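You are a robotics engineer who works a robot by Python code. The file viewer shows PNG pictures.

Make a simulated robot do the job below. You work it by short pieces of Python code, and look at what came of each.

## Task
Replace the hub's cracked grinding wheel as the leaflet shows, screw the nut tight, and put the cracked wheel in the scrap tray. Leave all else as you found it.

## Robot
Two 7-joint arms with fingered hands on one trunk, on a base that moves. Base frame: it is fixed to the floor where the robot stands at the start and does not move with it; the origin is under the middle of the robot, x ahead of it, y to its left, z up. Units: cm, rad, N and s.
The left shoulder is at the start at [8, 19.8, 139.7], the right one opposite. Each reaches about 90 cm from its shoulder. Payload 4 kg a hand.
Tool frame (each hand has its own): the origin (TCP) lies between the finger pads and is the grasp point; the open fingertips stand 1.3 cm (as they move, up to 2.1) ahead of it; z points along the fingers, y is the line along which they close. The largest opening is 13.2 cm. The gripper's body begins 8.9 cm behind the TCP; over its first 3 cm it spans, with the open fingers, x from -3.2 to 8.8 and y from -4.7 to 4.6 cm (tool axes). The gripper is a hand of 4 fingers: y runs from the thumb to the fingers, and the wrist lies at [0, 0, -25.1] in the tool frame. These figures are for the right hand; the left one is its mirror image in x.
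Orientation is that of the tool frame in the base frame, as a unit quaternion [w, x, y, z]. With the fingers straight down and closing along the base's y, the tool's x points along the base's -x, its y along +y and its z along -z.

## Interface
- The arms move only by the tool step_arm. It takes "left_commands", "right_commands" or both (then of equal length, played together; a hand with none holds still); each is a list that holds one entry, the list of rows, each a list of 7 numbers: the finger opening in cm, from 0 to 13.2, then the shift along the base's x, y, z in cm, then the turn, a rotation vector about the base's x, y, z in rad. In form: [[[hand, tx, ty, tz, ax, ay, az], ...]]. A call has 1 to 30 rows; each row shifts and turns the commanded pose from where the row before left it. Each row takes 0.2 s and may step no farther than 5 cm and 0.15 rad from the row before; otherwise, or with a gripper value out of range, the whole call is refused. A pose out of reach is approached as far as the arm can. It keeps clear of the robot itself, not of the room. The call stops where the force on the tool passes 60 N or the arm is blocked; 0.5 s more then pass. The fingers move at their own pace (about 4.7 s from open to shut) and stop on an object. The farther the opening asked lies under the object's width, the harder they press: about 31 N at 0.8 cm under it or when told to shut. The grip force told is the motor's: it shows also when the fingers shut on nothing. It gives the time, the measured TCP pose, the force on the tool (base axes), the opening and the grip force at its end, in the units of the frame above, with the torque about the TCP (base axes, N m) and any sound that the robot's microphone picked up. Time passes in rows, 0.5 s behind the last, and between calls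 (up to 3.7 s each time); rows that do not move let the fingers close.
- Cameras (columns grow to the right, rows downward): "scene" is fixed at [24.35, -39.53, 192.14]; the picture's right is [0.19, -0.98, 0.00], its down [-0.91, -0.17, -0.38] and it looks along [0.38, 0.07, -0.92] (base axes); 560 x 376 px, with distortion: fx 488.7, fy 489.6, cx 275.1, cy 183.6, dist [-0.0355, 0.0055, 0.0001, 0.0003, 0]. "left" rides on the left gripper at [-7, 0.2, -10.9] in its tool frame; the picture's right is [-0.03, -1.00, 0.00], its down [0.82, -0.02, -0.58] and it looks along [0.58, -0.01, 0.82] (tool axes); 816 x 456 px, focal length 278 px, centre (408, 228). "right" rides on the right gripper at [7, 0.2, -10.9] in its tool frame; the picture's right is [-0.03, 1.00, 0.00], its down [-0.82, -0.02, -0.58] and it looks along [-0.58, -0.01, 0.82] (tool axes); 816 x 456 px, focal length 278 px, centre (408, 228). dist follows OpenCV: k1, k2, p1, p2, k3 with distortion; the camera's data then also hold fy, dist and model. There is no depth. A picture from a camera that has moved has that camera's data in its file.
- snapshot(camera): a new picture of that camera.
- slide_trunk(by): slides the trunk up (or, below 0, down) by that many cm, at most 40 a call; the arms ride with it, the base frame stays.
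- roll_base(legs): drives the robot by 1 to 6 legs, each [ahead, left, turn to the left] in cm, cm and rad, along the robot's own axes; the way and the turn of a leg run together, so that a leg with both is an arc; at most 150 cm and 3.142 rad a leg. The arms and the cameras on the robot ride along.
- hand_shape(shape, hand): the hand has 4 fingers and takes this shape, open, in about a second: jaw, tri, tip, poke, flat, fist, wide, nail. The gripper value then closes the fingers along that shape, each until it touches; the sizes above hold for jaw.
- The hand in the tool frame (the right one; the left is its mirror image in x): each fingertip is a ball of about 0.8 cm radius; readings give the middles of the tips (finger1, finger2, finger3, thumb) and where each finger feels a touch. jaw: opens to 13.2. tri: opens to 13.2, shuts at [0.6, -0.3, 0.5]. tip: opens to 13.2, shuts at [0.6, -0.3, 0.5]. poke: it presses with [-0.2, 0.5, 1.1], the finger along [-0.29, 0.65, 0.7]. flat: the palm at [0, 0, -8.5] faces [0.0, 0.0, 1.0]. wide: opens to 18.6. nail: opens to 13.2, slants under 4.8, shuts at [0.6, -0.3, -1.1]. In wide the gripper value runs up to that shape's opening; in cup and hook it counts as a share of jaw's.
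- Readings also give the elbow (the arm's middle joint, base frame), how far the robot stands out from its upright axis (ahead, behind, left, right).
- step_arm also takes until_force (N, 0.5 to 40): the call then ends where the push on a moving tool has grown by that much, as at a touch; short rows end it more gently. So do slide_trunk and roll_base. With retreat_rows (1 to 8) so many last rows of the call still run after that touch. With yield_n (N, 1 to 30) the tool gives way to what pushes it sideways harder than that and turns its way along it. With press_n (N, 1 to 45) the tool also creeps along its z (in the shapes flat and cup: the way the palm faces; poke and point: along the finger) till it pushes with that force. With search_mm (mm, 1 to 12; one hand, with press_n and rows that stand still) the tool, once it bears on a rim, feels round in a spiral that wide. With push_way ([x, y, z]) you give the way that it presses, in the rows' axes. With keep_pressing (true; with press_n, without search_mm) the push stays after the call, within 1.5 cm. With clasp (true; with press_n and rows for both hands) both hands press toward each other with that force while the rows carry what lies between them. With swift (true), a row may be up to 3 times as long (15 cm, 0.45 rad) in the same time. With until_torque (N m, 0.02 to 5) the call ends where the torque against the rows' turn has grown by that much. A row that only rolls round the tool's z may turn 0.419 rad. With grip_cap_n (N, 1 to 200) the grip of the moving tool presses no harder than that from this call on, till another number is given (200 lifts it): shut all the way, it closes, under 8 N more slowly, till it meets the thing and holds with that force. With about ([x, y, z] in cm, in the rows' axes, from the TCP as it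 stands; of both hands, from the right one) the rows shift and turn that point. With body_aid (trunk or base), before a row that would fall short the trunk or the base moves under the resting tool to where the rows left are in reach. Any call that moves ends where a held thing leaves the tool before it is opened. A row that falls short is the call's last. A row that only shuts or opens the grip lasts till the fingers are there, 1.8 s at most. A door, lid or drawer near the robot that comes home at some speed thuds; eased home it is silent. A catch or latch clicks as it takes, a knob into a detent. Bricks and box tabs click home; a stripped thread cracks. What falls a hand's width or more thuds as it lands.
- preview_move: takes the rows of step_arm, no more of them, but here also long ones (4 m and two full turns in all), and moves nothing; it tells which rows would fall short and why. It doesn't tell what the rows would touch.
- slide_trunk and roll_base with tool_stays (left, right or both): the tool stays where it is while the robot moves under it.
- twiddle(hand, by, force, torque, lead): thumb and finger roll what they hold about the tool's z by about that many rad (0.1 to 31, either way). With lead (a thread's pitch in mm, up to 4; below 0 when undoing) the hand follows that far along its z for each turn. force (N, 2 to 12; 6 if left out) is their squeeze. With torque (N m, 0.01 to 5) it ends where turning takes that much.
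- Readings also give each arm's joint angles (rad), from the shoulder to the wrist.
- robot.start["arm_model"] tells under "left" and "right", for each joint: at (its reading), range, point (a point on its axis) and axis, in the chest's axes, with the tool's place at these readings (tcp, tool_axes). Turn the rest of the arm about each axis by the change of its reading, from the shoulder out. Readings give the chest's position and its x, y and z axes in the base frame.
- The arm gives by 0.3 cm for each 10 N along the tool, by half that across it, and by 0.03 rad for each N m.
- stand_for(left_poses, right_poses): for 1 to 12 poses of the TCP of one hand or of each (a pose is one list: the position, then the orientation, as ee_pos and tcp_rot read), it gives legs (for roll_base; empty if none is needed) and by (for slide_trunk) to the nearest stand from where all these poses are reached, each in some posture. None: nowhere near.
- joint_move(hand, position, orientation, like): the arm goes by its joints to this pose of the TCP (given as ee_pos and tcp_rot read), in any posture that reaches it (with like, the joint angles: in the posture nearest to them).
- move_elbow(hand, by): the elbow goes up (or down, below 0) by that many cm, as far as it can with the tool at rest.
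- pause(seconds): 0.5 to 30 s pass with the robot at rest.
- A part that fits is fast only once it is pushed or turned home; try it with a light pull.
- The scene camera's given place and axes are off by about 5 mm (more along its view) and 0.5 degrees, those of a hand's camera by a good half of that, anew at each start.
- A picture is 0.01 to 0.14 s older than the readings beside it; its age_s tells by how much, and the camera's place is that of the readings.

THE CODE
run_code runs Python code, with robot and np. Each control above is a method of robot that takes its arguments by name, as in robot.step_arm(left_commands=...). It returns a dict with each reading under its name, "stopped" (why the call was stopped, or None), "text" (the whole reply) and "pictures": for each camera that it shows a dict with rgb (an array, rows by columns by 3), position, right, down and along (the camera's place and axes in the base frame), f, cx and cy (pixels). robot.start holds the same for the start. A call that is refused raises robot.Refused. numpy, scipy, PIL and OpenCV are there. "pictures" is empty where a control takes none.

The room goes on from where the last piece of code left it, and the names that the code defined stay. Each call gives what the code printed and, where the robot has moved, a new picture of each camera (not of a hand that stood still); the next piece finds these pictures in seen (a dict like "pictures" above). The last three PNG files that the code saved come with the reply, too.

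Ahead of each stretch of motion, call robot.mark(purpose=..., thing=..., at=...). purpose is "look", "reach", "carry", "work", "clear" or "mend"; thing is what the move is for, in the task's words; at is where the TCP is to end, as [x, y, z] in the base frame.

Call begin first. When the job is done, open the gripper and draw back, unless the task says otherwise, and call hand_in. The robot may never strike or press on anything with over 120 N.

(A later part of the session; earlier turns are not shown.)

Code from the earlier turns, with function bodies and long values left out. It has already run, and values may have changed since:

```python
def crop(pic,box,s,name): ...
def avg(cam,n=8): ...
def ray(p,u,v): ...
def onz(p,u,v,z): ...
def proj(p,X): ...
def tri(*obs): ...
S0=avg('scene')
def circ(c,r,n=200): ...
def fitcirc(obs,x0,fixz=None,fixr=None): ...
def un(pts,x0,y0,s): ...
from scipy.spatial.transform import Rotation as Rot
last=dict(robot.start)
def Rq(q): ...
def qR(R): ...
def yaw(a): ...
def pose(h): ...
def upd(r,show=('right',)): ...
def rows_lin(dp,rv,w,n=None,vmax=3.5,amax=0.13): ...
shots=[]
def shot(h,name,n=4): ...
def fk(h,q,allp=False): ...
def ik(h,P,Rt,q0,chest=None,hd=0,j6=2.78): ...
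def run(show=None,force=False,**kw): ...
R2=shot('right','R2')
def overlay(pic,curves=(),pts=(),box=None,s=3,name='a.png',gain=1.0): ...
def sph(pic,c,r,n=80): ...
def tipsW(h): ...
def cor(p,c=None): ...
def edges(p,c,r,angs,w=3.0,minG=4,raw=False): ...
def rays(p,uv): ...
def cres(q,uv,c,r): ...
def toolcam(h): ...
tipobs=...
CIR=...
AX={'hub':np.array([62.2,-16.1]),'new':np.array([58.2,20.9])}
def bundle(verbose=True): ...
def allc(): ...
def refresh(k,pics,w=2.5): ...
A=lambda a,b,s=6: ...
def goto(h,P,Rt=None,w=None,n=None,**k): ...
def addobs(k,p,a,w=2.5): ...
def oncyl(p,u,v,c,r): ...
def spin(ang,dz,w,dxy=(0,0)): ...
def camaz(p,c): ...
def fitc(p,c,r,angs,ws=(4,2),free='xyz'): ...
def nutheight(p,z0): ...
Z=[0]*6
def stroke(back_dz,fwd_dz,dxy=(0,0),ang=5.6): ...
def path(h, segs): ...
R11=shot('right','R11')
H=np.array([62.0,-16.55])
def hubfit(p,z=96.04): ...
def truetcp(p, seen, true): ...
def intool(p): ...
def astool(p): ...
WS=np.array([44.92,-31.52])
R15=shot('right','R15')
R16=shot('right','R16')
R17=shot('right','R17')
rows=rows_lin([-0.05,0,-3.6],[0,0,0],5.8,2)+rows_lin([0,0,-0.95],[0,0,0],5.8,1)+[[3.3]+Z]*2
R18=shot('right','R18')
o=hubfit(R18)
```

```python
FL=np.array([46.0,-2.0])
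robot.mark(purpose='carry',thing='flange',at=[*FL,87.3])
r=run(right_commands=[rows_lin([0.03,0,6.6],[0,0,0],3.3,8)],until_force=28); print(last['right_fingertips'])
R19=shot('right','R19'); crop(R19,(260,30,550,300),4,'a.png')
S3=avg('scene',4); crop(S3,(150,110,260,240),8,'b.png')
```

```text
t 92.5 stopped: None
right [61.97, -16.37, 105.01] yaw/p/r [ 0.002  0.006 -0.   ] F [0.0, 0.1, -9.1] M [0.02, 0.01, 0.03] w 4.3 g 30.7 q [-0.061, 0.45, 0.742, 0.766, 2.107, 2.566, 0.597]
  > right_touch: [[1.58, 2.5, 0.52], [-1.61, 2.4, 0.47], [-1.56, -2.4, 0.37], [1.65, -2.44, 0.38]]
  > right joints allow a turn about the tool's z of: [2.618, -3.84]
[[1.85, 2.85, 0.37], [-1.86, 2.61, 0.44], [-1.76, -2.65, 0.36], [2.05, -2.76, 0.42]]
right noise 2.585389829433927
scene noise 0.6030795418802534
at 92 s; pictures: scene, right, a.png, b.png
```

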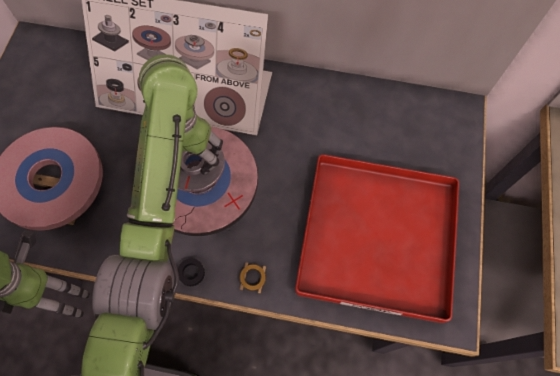

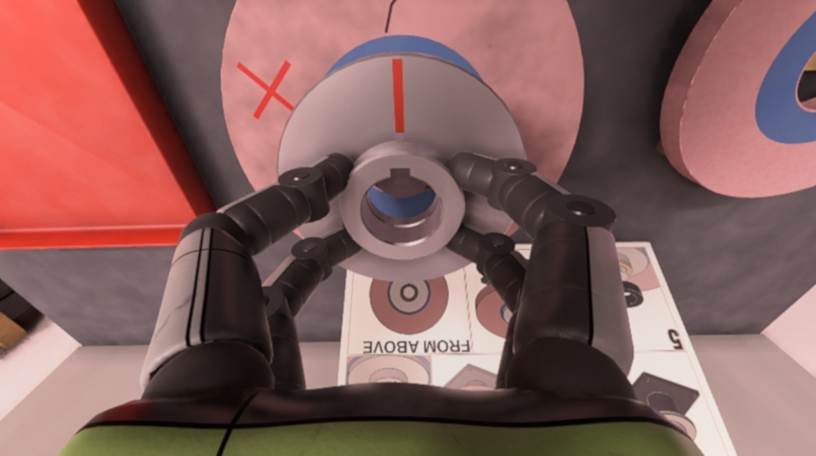

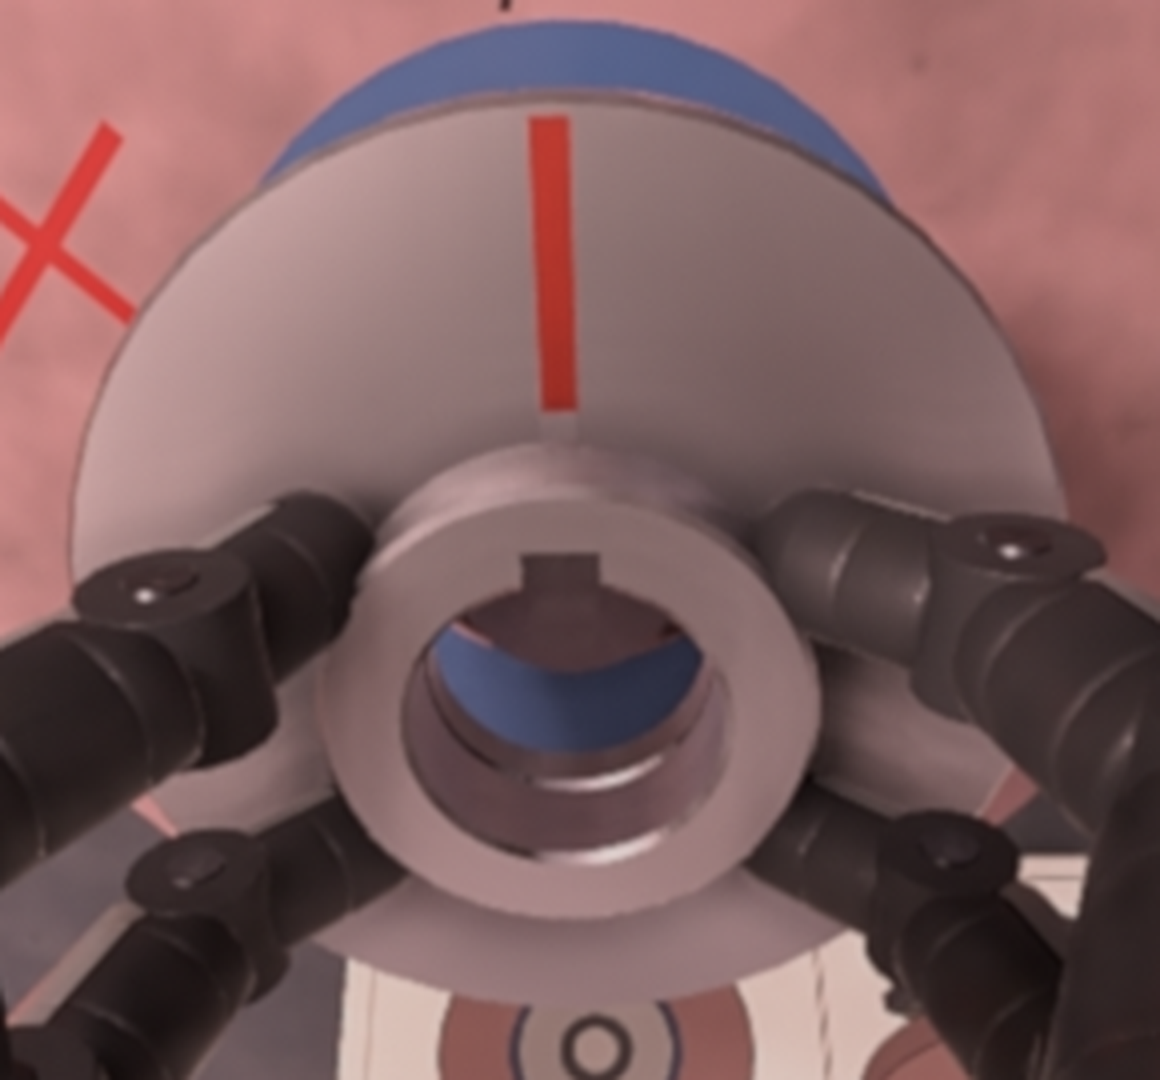

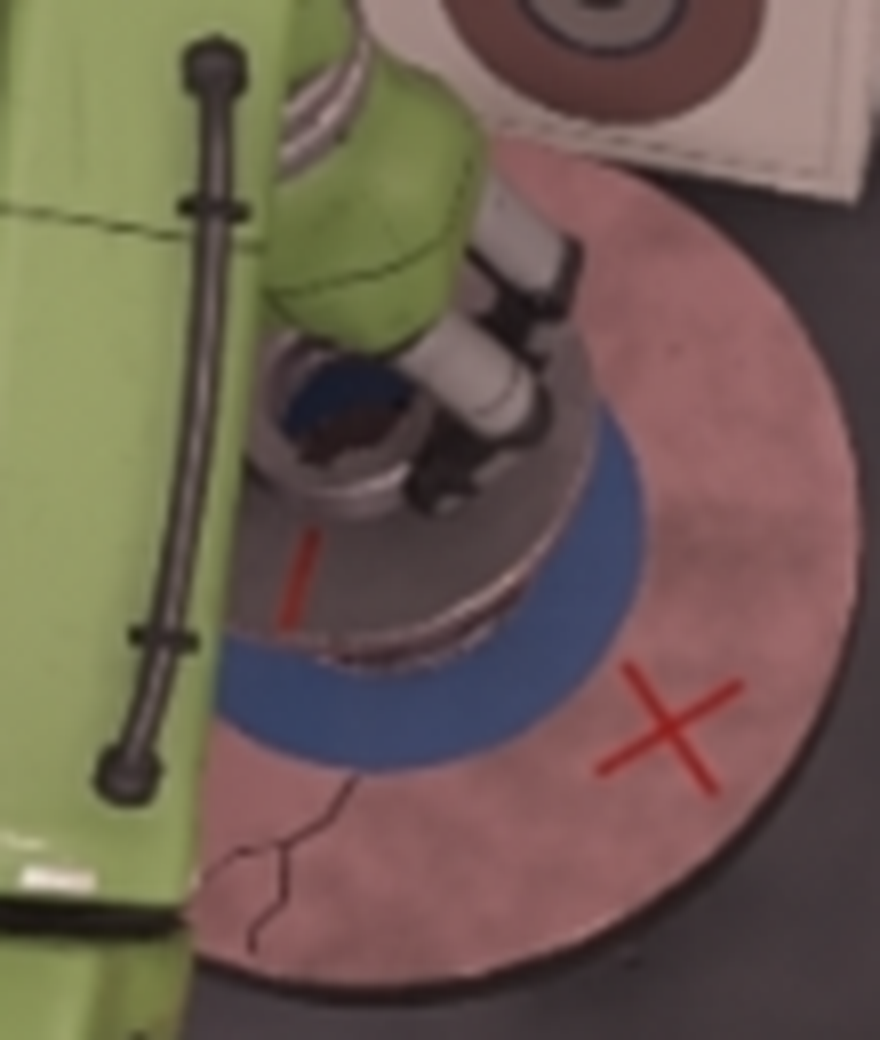

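```python
def rect(x0,x1,y0,y1,z,n=120):
    t=np.linspace(0,1,n)[:,None];C=np.array([[x0,y0,z],[x1,y0,z],[x1,y1,z],[x0,y1,z],[x0,y0,z]]);return np.concatenate([C[i]*(1-t)+C[i+1]*t for i in range(4)])
for z in(88,89,90):
    print(z,[onz(cor(S0),u,v,z).round(1)[:2].tolist() for u,v in un([(396,55),(960,150),(925,735),(301,617)],220,140,4)],'R2 far rim',onz(cor(R2),100,272,z).round(1),'left rim',onz(cor(R2),125,0,z).round(1))
print('floor',[onz(cor(S0),u,v,85.3).round(1)[:2].tolist() for u,v in un([(405,97),(925,185),(900,705)],220,140,4)])
print('bore',fitc(R2,np.r_[AX['new'],90.2],3.9,A(0,360),(4,2),'xyr'),fitc(S0,np.r_[AX['new'],90.2],3.9,A(0,360),(3,2),'xyr'))
overlay(cor(R2),[rect(42.3,73.3,-73.4,-42.2,89)],[],(0,0,280,300),4,'a.png')
overlay(cor(R15),[rect(42.3,73.3,-73.4,-42.2,89)],[],(0,130,280,430),4,'b.png')
print('leaflet',[onz(cor(S0),u,v,85.2).round(1) for u,v in[(257,135),(96,107),(272,72)]])
```

```text
88 [[76.4, -41.1], [76.6, -74.5], [42.7, -74.3], [42.7, -41.2]] R2 far rim [ 76.7 -64.4  88. ] left rim [ 44.9 -40.5  88. ]
89 [[75.9, -41.0], [76.1, -74.2], [42.6, -74.0], [42.5, -41.2]] R2 far rim [ 75.8 -62.9  89. ] left rim [ 45.  -39.7  89. ]
90 [[75.4, -41.0], [75.6, -73.9], [42.4, -73.7], [42.3, -41.2]] R2 far rim [ 74.9 -61.3  90. ] left rim [ 45.1 -38.9  90. ]
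floor [[75.0, -42.1], [75.2, -73.5], [44.5, -73.8]]
bore (array([58.0279484 , 20.33000827, 90.2       ,  3.95263124]), 0.24, 48) (array([58.06819369, 20.16370171, 90.2       ,  3.83204603]), 0.5, 60)
leaflet [array([ 79.9, -25.2,  85.2]), array([80.1, 17. , 85.2]), array([ 99.1, -25.2,  85.2])]
at 92 s; pictures: a.png, b.png
```

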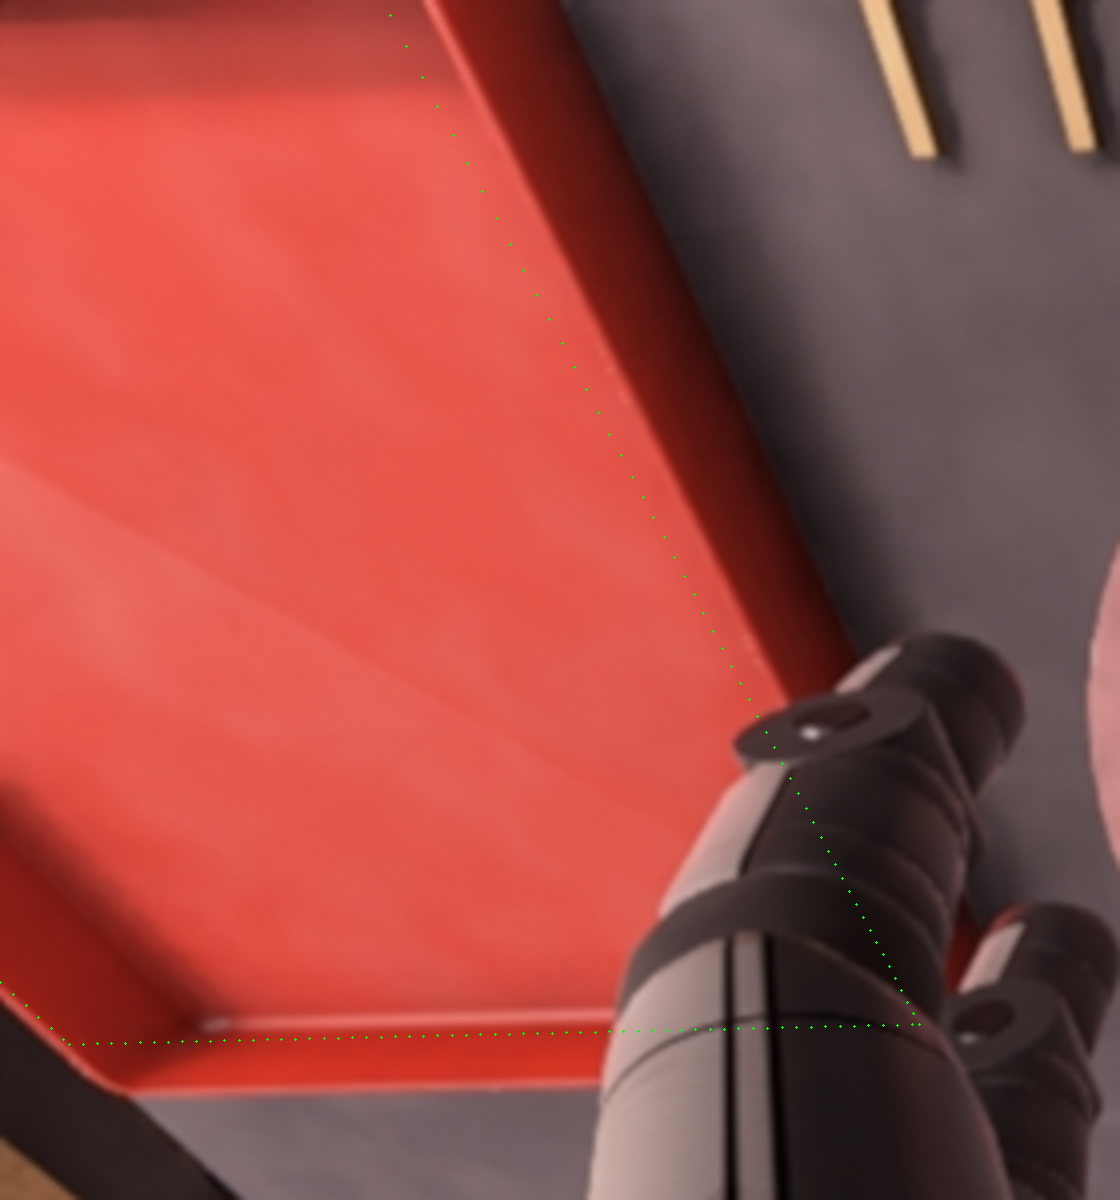

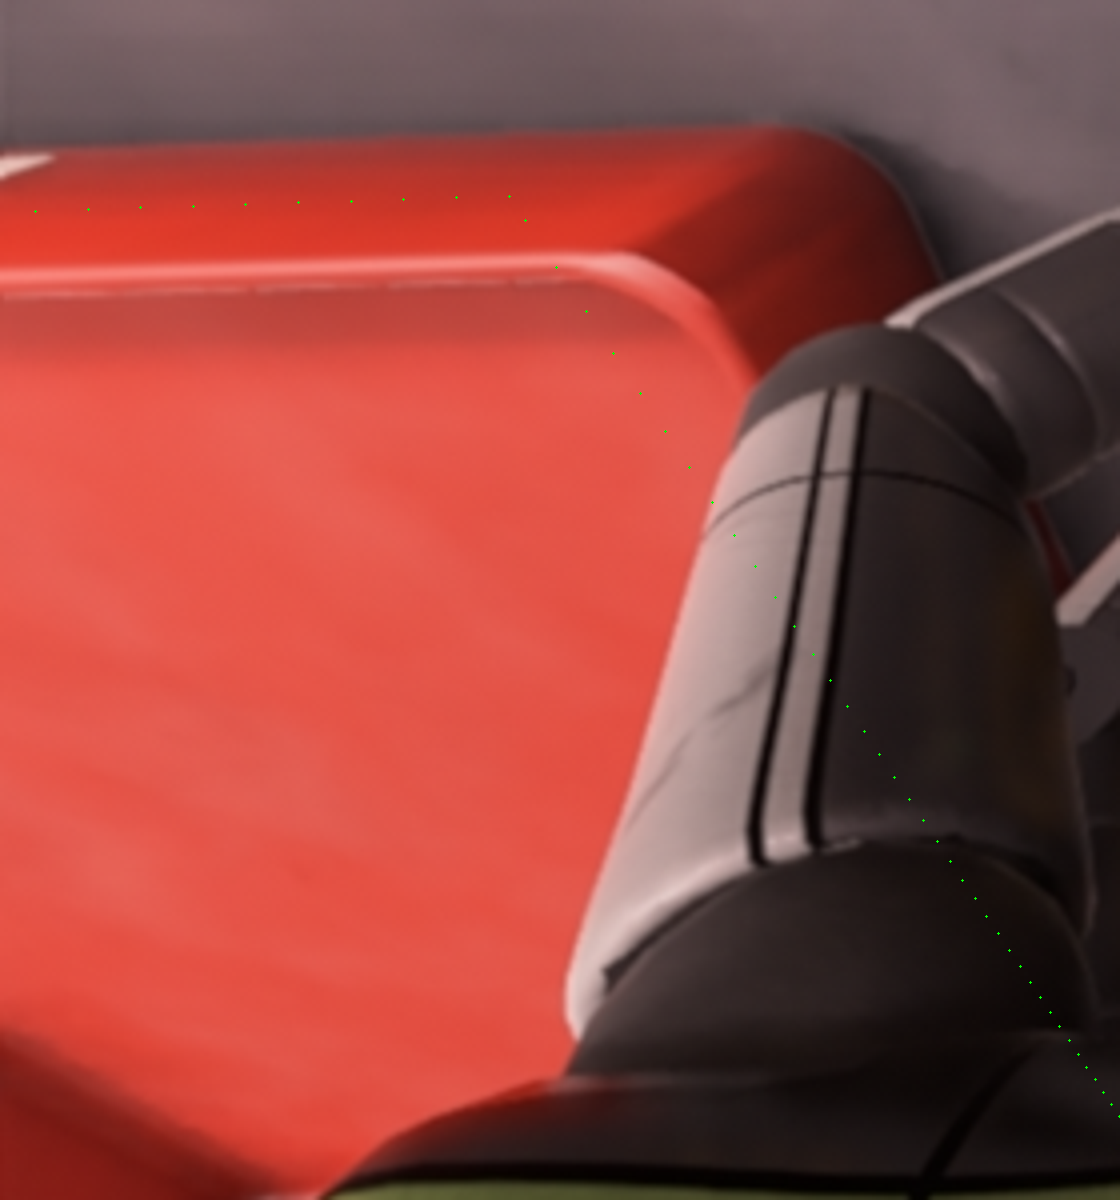

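```python
rr=path('right',[([59.5,-14,105.2],None,3.3,2),([48,-3.5,101.5],None,3.3,6),([*FL,98],None,3.3,2),([*FL,88.4],yaw(0),3.3,4)])
ll=path('left',[([37,15,99],0.45,13.2,4),([53,17,101],yaw(np.pi/2),13.2,10)])
r=run(right_commands=[rr],left_commands=[ll])
L1=shot('left','L1'); R20=shot('right','R20'); S4=avg('scene',4); crop(S4,(150,130,250,230),10,'b.png')
```

```text
t 96.5 stopped: None
right [46.26, -2.03, 88.38] yaw/p/r [ 0.     0.    -0.002] F [-0.2, -1.0, -8.8] M [-0.01, -0.03, 0.01] w 4.31 g 31.3 q [-0.436, -0.005, 0.508, 1.279, 2.346, 2.227, 1.215]
left [52.87, 17.02, 101.13] yaw/p/r [1.569 0.003 0.003] F [0.8, 0.0, 0.9] M [0.02, -0.01, -0.02] w 13.18 g 0.1 q [-0.063, 0.009, 0.902, 1.112, 1.965, 2.73, -1.115]
  > right_touch: [[1.6, 2.56, 0.46], [-1.64, 2.39, 0.46], [-1.63, -2.39, 0.44], [1.72, -2.4, 0.41]]
  > left joints allow a turn about the tool's z of: [2.269, -4.189]
  > right joints allow a turn about the tool's z of: [1.745, -4.363]
left noise 2.6399576518520393
right noise 2.761752366779158
scene noise 0.6028873270369338
at 97 s; pictures: scene, right, left, b.png
```

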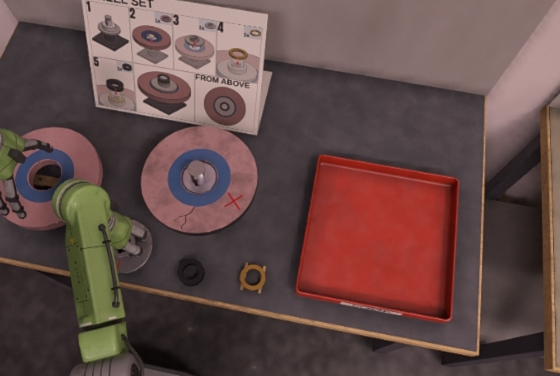

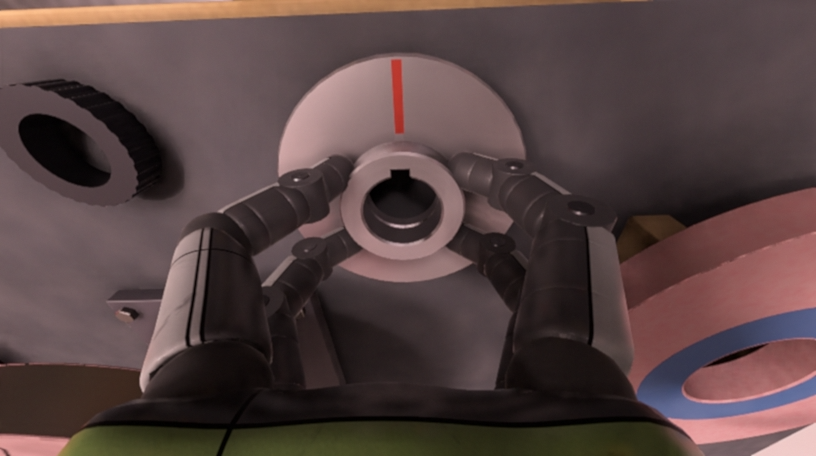

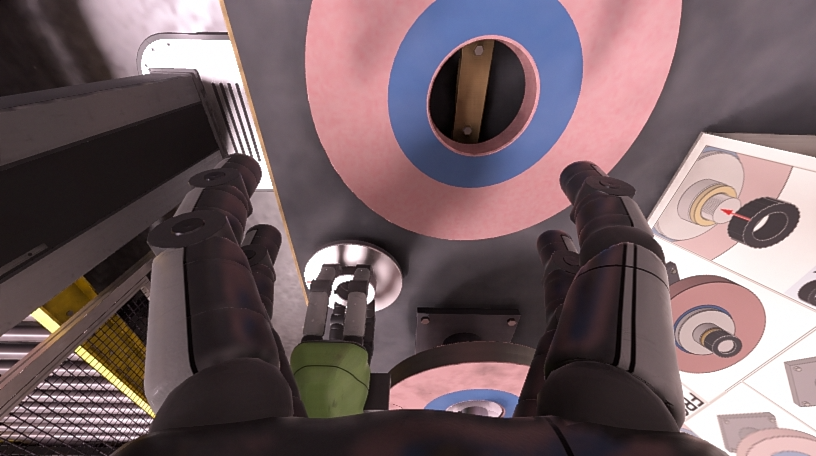

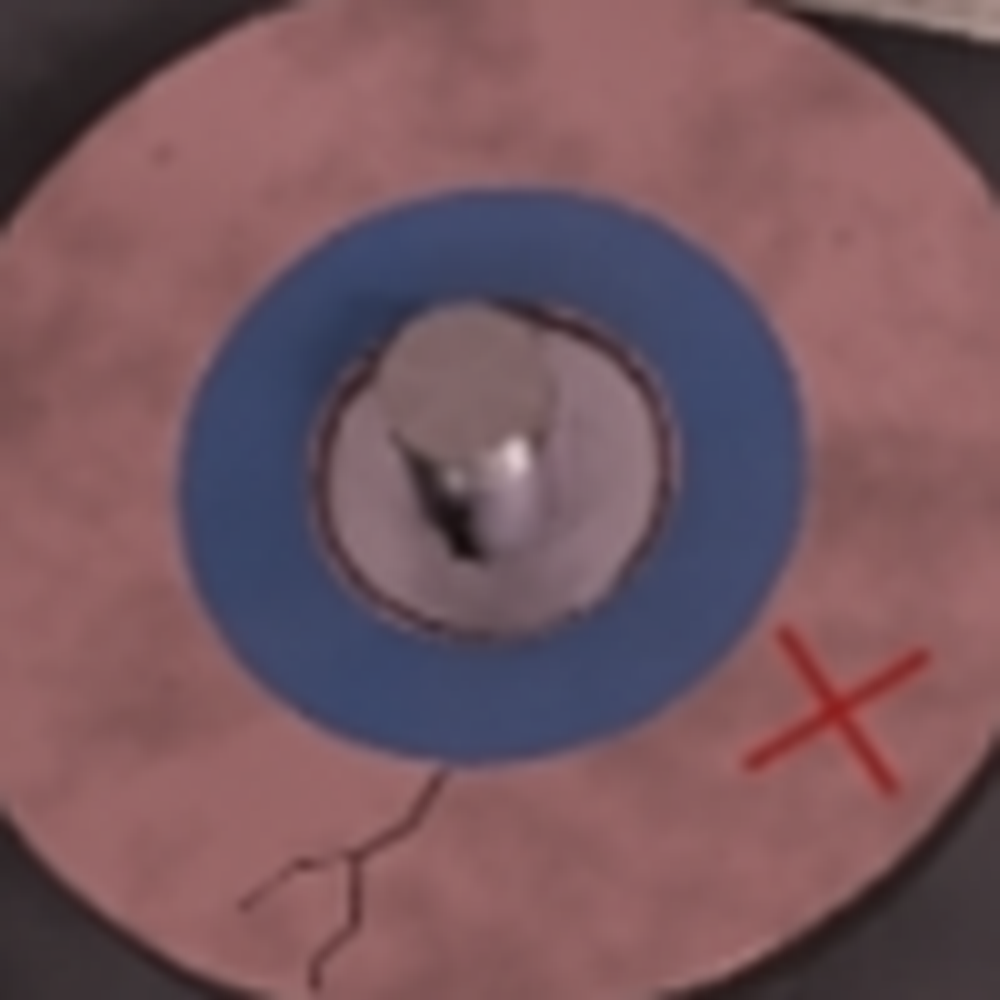

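```python
r=run(right_commands=[rows_lin([0,0,-1.8],[0,0,0],3.3,8)],until_force=9)
FLP=pose('right')[0].copy()
R21=shot('right','R21')
L0=dict(robot.start['pictures']['left']);L0['hand']='left';L0['name']='L0';L0['tcp']=(np.array(robot.start['left_ee_pos']),Rq(robot.start['left_tcp_rot']));shots.append(L0)
T=intool(L1)
overlay(T,[sph(T,np.array([sx*1.8,sy*7.4,.5]),0.8) for sx in(1,-1) for sy in(1,-1)],[],(170,130,650,300),3,'a.png',1.8)
N=AX['new']
overlay(L1,[circ(np.r_[N,90.2],r_) for r_ in(12.53,6.79,3.9)]+[circ(np.r_[H,z],12.53) for z in(96.04,93.54)],[],(280,0,700,420),3,'b.png')
```

```text
t 98.8 stopped: stopped in row 8 (right hand): the force on the tool changed by as much as was asked; the commanded pose now lies on the row's line, as far along as the tool got
right [45.99, -2.01, 87.31] yaw/p/r [ 0.    -0.002  0.002] F [-0.1, -0.1, -7.1] M [0.07, -0.07, -0.01] w 4.3 g 31.2 q [-0.438, 0.002, 0.476, 1.276, 2.379, 2.176, 1.246]
  > right_touch: [[1.65, 2.46, 0.35], [-1.63, 2.47, 0.46], [-1.7, -2.4, 0.43], [1.67, -2.37, 0.4]]
  > right joints allow a turn about the tool's z of: [1.745, -4.363]
  > stopped in row 8 (right hand): the force on the tool changed by as much as was asked; the commanded pose now lies on the row's line, as far along as the tool got
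right noise 0.7972947273860205
at 99 s; pictures: scene, right, a.png, b.png
```

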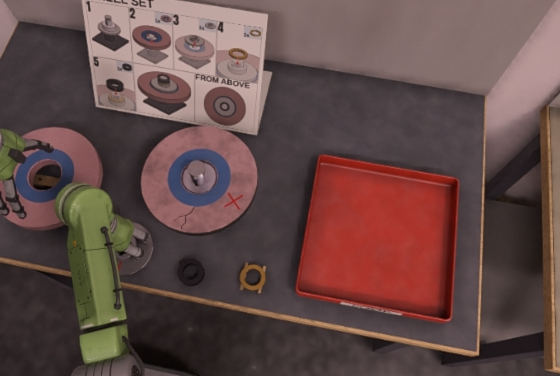

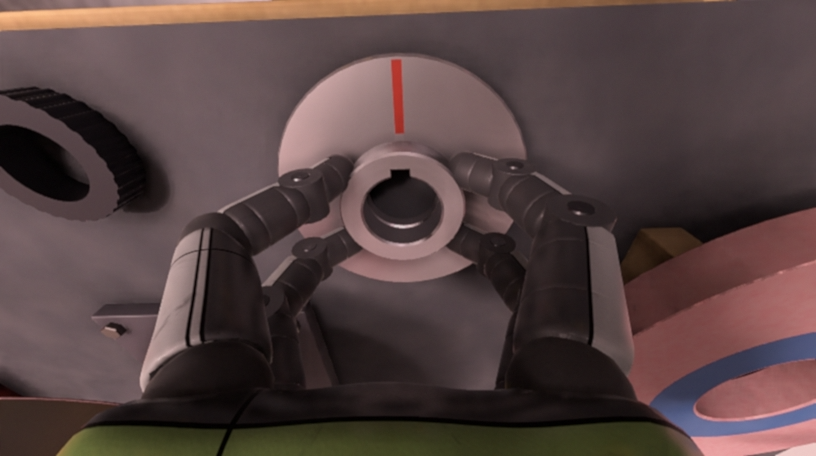

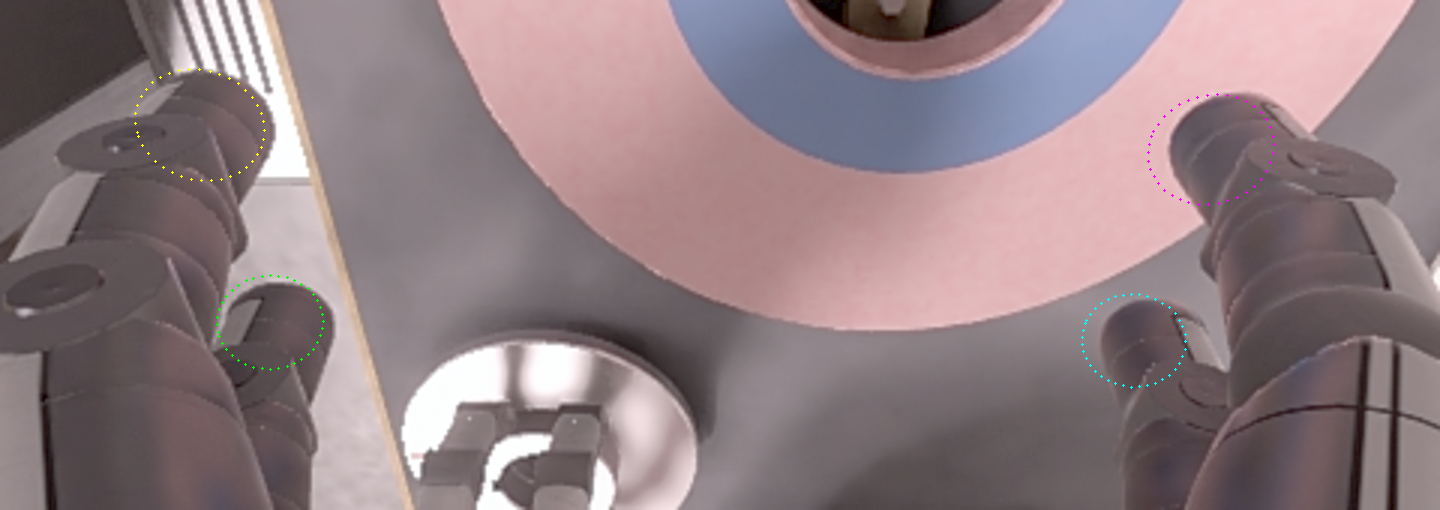

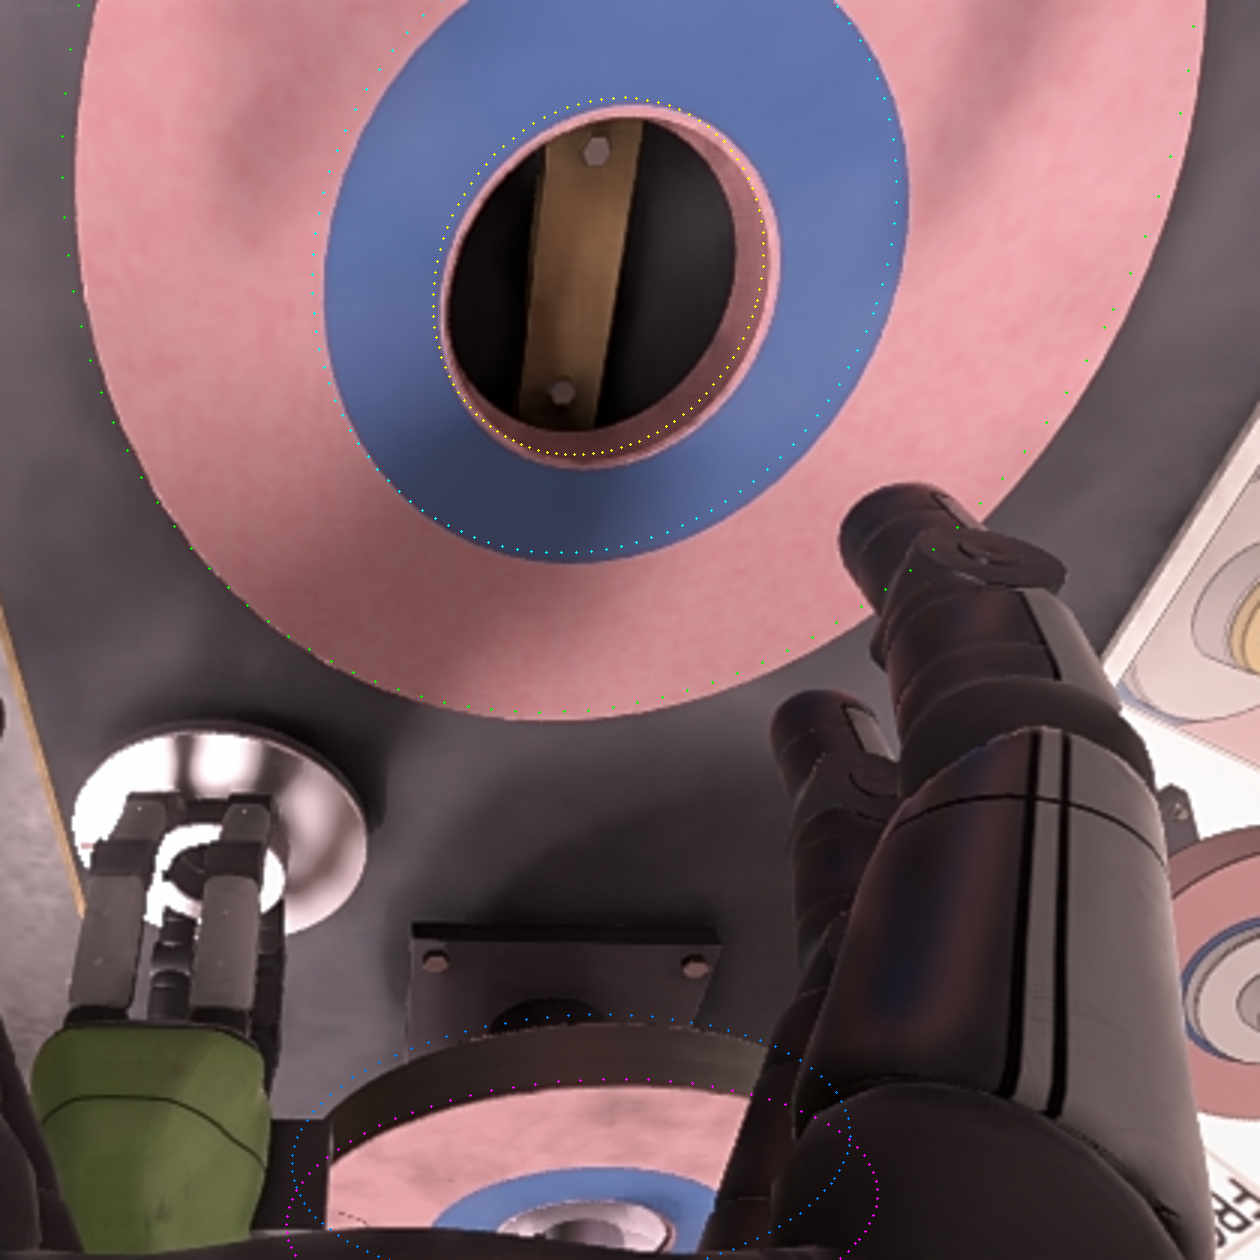

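```python
RR=Rot.from_rotvec([0.05,0,0])*yaw(np.pi/2); RL=Rot.from_rotvec([-0.05,0,0])*yaw(np.pi/2)
robot.mark(purpose='clear',thing='flange',at=[*FL,98])
r=run(right_commands=[[[6.0]+Z]+path('right',[([*FL,90],None,7,1),([*FL,98],None,8,2)])])
robot.mark(purpose='reach',thing='cracked wheel',at=[H[0],H[1]-13.9,95.15])
rr=path('right',[([47,-6,101],0.25,13.2,2),([51,-20,102.6],0.58,13.2,4),([58,-29,101.5],0.43,13.2,3),([H[0],H[1]-14,99],RR,13.2,3)])
ll=path('left',[([54,16,101],None,13.2,3),([61,1,101],None,13.2,7),([H[0],H[1]+14,99],RL,13.2,2)])
r=run(right_commands=[rr],left_commands=[ll])
L2=shot('left','L2'); R22=shot('right','R22')
```

```text
t 100.9 stopped: None
right [45.88, -2.07, 98.0] yaw/p/r [ 0.    -0.002 -0.   ] F [-0.7, 0.1, 0.0] M [0.02, 0.02, -0.03] w 7.92 g 0.0 q [-0.438, -0.098, 0.831, 1.265, 2.035, 2.649, 0.904]
  > right joints allow a turn about the tool's z of: [2.269, -4.189]
t 104.5 stopped: None
right [62.11, -30.52, 98.87] yaw/p/r [1.569 0.004 0.058] F [0.3, -0.3, -0.2] M [-0.03, -0.02, 0.01] w 13.18 g 0.1 q [0.222, 0.45, 0.803, 0.454, 2.461, 2.131, -0.946]
left [62.06, -2.36, 98.93] yaw/p/r [ 1.569 -0.004 -0.047] F [-0.3, -1.1, 0.5] M [-0.01, 0.03, 0.02] w 13.18 g 0.1 q [-0.372, 0.726, 0.222, 0.843, 2.405, 2.208, -0.405]
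  > left joints allow a turn about the tool's z of: [2.618, -3.316]
  > right joints allow a turn about the tool's z of: [4.014, -2.094]
left noise 5.726517890237875
right noise 5.022370496550534
at 105 s; pictures: scene, right, left
```

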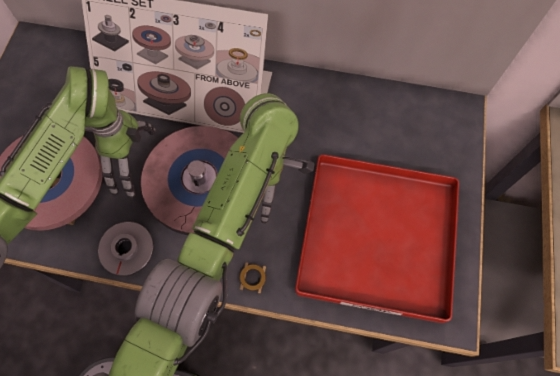

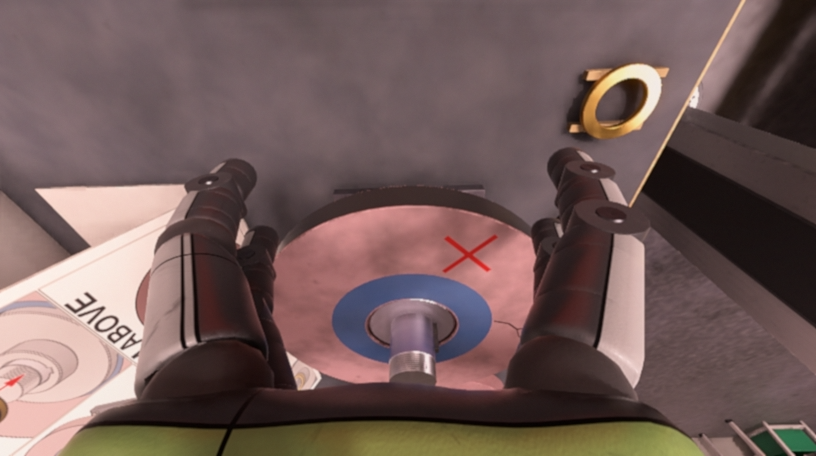

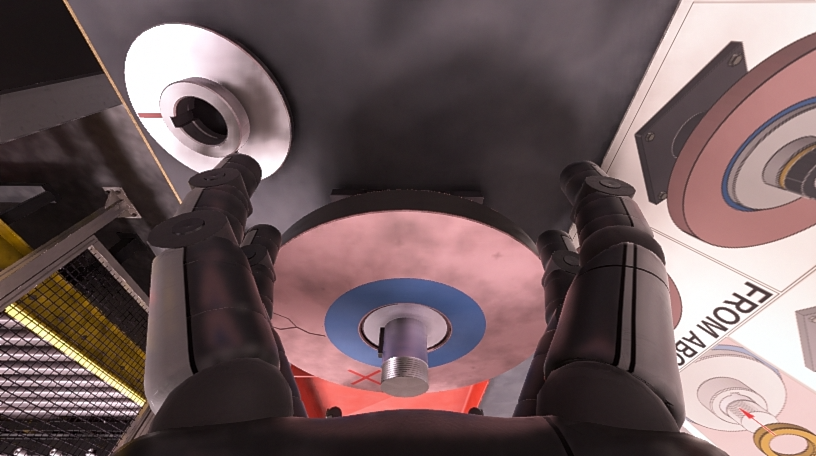

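```python
tipobs['left']=[([-1.8,7.35,.5],un([(273,130),(255,90),(210,70),(175,80)],170,130,3)),([1.8,7.35,.5],un([(334,325),(320,295),(285,283),(250,292)],170,130,3)),
([1.8,-7.35,.5],un([(1101,340),(1115,310),(1150,298),(1185,310)],170,130,3)),([-1.8,-7.35,.5],un([(1170,150),(1190,110),(1235,94),(1275,104)],170,130,3))]
CIR['nblot']=dict(ax='new',z=90.25,r=6.79,obs=[])
addobs('new',L1,A(-200,-60),7);addobs('nblot',L1,A(-220,40),7);addobs('nblot',S0,A(0,360));addobs('nblot',R2,A(-190,20));addobs('new',R11,A(-160,-30),3)
addobs('old',L2,np.r_[A(62,120,3),A(255,262,2),A(280,310,3)],6);addobs('old',R22,A(242,300,3),3);addobs('old',R17,np.r_[A(100,132,4),A(228,260,4),A(-20,20,4)],3)
addobs('blot',L2,A(-50,230),6);addobs('blot',R22,A(130,410),3)
PP=bundle()
cs=lambda:[circ(np.r_[AX['hub'],z],r_) for z,r_ in[(96.04,12.5),(93.54,12.5),(96.04,3.85),(100.6,1.75)]]
overlay(cor(L2),cs(),[],(260,180,560,410),4.5,'a.png',1.3);crop(L2,(350,290,465,405),10,'b.png')
```

```text
{'right': [0.355, 0.0911, -0.1007, 0.0029, -0.0032, 0.005], 'left': [-0.1198, -0.0651, 0.1873, 0.0001, -0.0024, -0.0025], 'scene': [0.3065, 0.1326, -0.4424, 0.0011, 0.0048, -0.0]}
{'X': [57.91, -25.02, 96.2], 'fork': [52.86, -15.95, 96.17], 'cend': [54.96, -17.24, 96.3], 'mo': [55.93, -16.54, 97.1], 'mi': [58.66, -16.57, 97.19], 's1': [47.96, -33.49, 85.84], 's2': [48.0, -29.54, 85.82], 's1n': [41.9, -33.5, 85.82]}
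{'hub': [61.94, -16.54], 'new': [57.94, 19.85]}
{'old': [96.03, 12.5], 'blot': [96.13, 6.78], 'nutin': [100.81, 1.81], 'nut': [100.87, 2.89], 'fl': [96.79, 6.21], 'new': [90.27, 12.44], 'nblot': [90.4, 6.73]}
{'prior': 0.27, 'X': 0.27, 'fork': 0.32, 'cend': 0.02, 'mo': 0.14, 'mi': 0.09, 's1': 0.29, 's2': 0.19, 's1n': 0.12, 'known': 0.29, 'tipsright': 0.51, 'tipsleft': 0.57, 'old': 0.3, 'blot': 0.19, 'nutin': 0.25, 'nut': 0.1, 'fl': 0.47, 'new': 0.29, 'nblot': 0.08}
at 105 s; pictures: a.png, b.png
```

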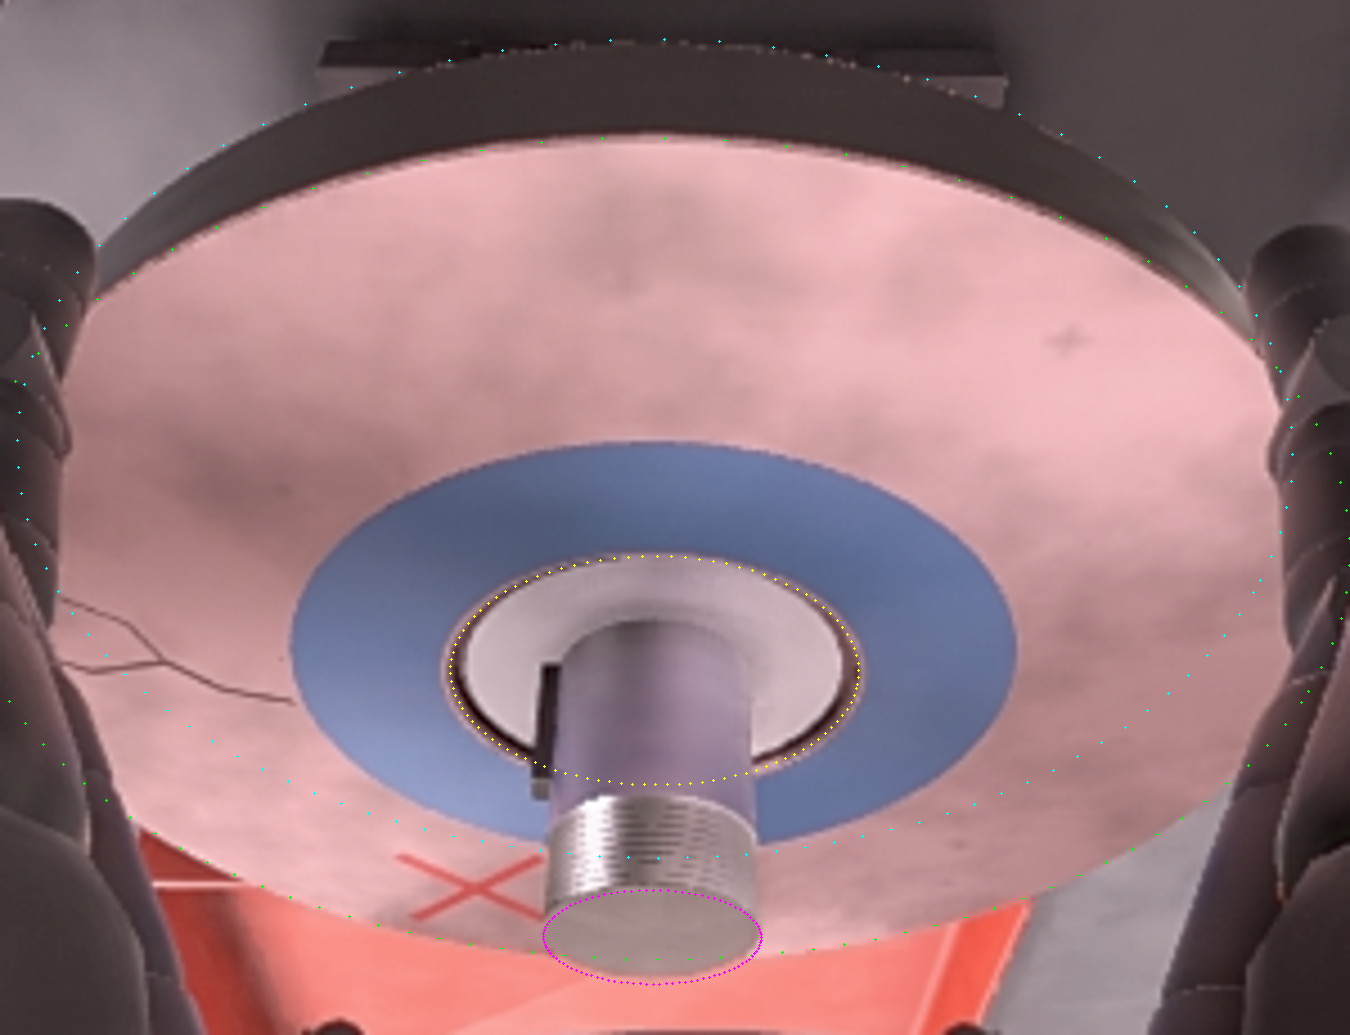

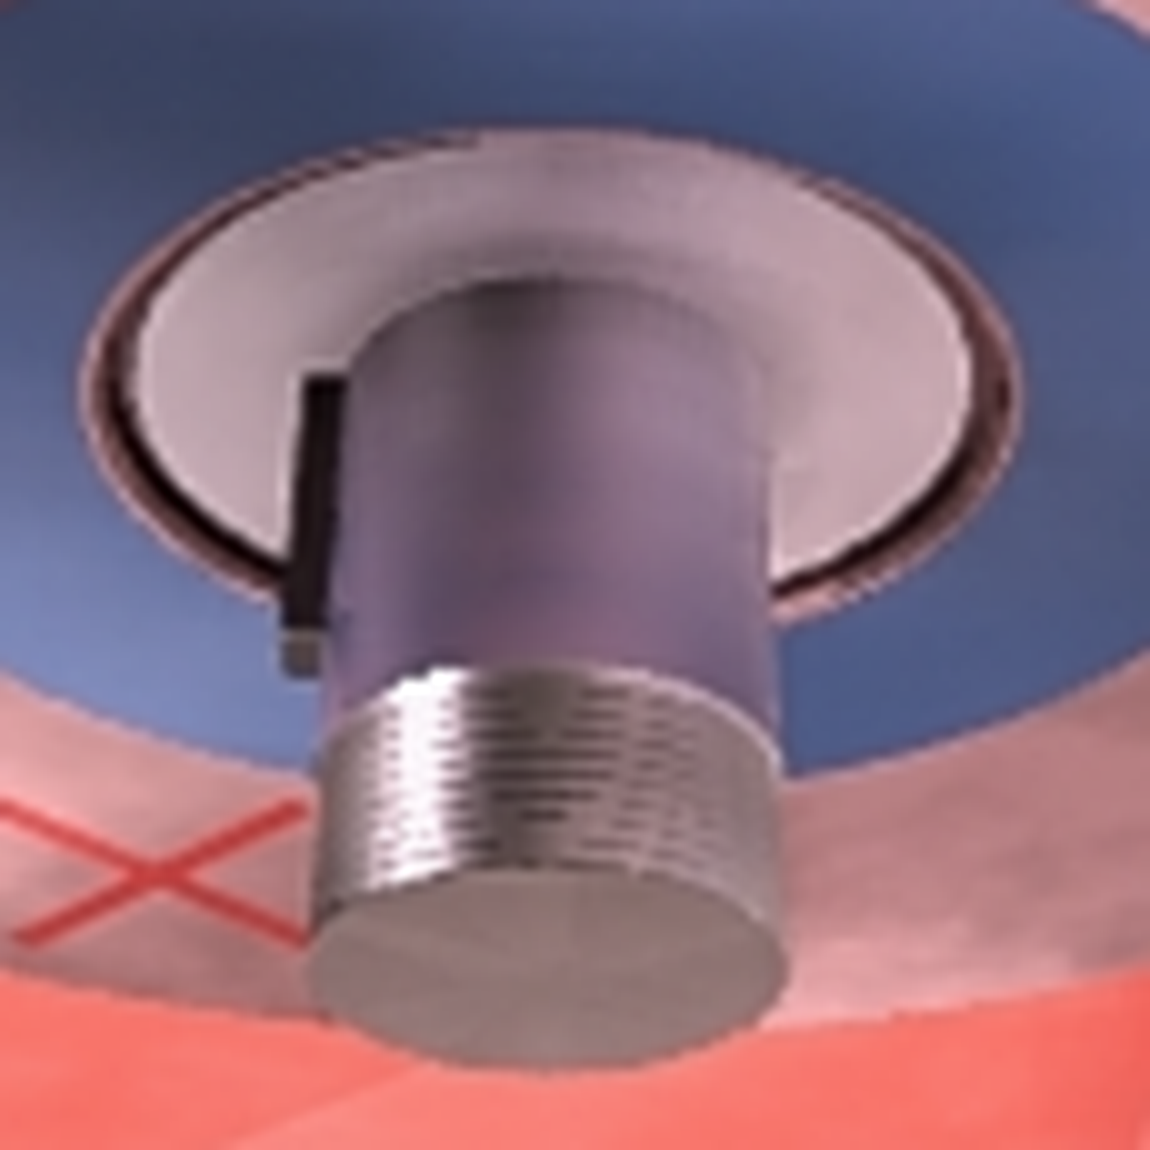

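```python
rr=path('right',[([H[0],H[1]-13.7,96.5],RR,13.2,2),([H[0],H[1]-13.3,95.15],RR,13.2,2)])
ll=path('left',[([H[0],H[1]+13.7,96.5],RL,13.2,2),([H[0],H[1]+13.3,95.15],RL,13.2,2)])
r=run(right_commands=[rr],left_commands=[ll],until_force=8)
L3=shot('left','L3'); R23=shot('right','R23')
print(tipsW('right').round(2),tipsW('left').round(2))
```

```text
t 106.6 stopped: None
right [62.14, -29.8, 95.07] yaw/p/r [ 1.567 -0.003  0.042] F [-0.4, 0.5, -0.6] M [0.02, 0.04, 0.01] w 13.18 g 0.1 q [0.204, 0.445, 0.71, 0.487, 2.515, 2.016, -0.867]
left [62.01, -3.4, 95.04] yaw/p/r [ 1.568  0.007 -0.049] F [-0.1, -0.8, -0.2] M [-0.04, -0.01, 0.02] w 13.18 g 0.0 q [-0.384, 0.787, 0.112, 0.77, 2.51, 2.03, -0.293]
  > left joints allow a turn about the tool's z of: [2.793, -3.316]
  > right joints allow a turn about the tool's z of: [4.014, -2.094]
left noise 4.828604584452082
right noise 2.9939852397188598
[[ 54.69 -31.61  94.33]
 [ 54.71 -27.99  94.49]
 [ 69.57 -28.01  94.57]
 [ 69.5  -31.54  94.48]] [[54.64 -1.59 94.48]
 [54.67 -5.2  94.67]
 [69.29 -5.29 94.65]
 [69.34 -1.58 94.38]]
at 107 s; pictures: scene, right, left
```

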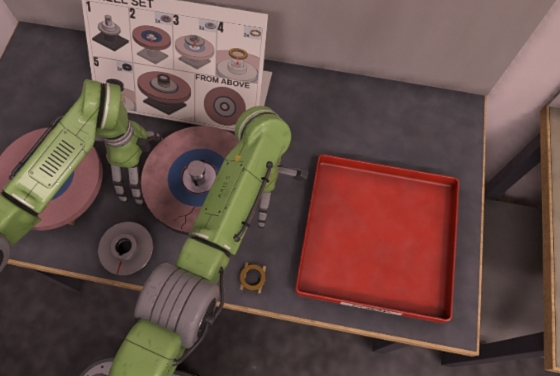

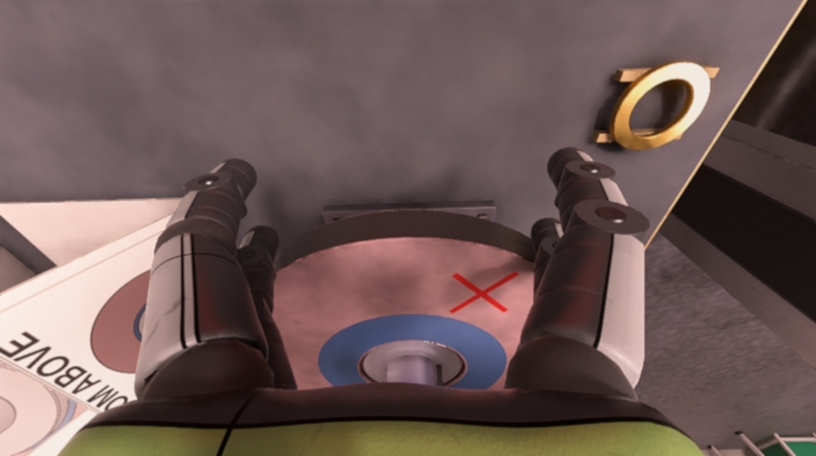

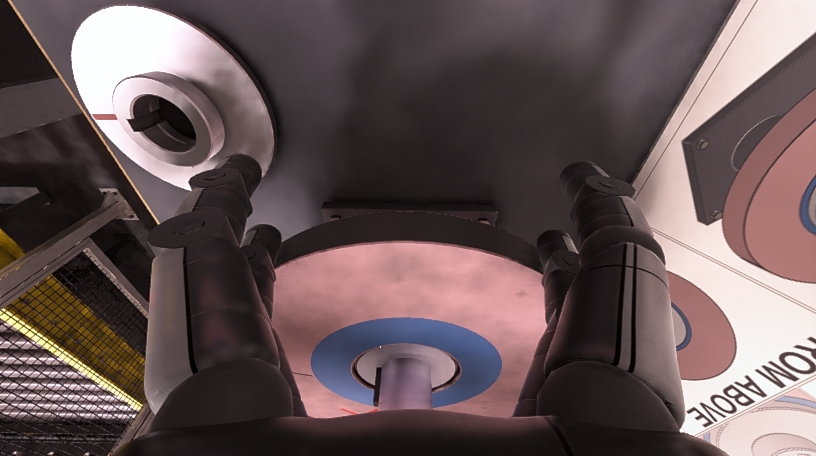

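```python
def ab():
    return list((pose('left')[0]-pose('right')[0])/2+[0,0,-0.4])
def tips():
    for h in('right','left'): print(h,last[h+'_fingertips'])
robot.mark(purpose='reach',thing='cracked wheel',at=[H[0],H[1]-12.4,95.2])
rr=[[13.2,-0.15,0.3,0.15,0,0,0]]+[[13.2]+Z]*5
ll=[[13.2,-0.03,-0.2,0.12,0,0,0]]+[[13.2]+Z]*5
r=run(right_commands=[rr],left_commands=[ll],clasp=True,press_n=25); tips()
L4=shot('left','L4'); R24=shot('right','R24')
```

```text
t 108.3 stopped: None
right [61.74, -29.13, 95.09] yaw/p/r [ 1.565 -0.007  0.035] F [0.5, -23.8, -3.6] M [0.1, -0.12, -0.01] w 13.16 g 0.2 q [0.187, 0.417, 0.731, 0.506, 2.501, 2.026, -0.855]
left [62.28, -4.11, 95.11] yaw/p/r [ 1.562  0.004 -0.047] F [-0.5, 25.8, 0.7] M [-0.24, 0.03, -0.55] w 13.18 g 0.1 q [-0.396, 0.815, 0.093, 0.744, 2.524, 2.002, -0.274]
  > left_mean force: [-0.71, 22.85, 0.22]
  > left_touch: [-, [2.3, 7.14, -0.69], [2.25, -6.96, -0.67], -]
  > right_mean force: [0.23, -21.06, -2.84]
  > right_touch: [-, [-2.36, 7.13, -0.54], [-2.34, -7.11, -0.71], -]
  > left joints allow a turn about the tool's z of: [2.793, -3.142]
  > right joints allow a turn about the tool's z of: [3.84, -2.269]
right [[1.87, 7.44, 0.64], [-1.76, 7.57, 0.4], [-1.82, -7.66, 0.46], [1.73, -7.37, 0.54]]
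left [[-1.82, 7.37, 0.52], [1.8, 7.66, 0.39], [1.77, -7.61, 0.52], [-1.87, -7.33, 0.52]]
left noise 4.458176869991927
right noise 2.291493088815324
at 108 s; pictures: scene, right, left
```

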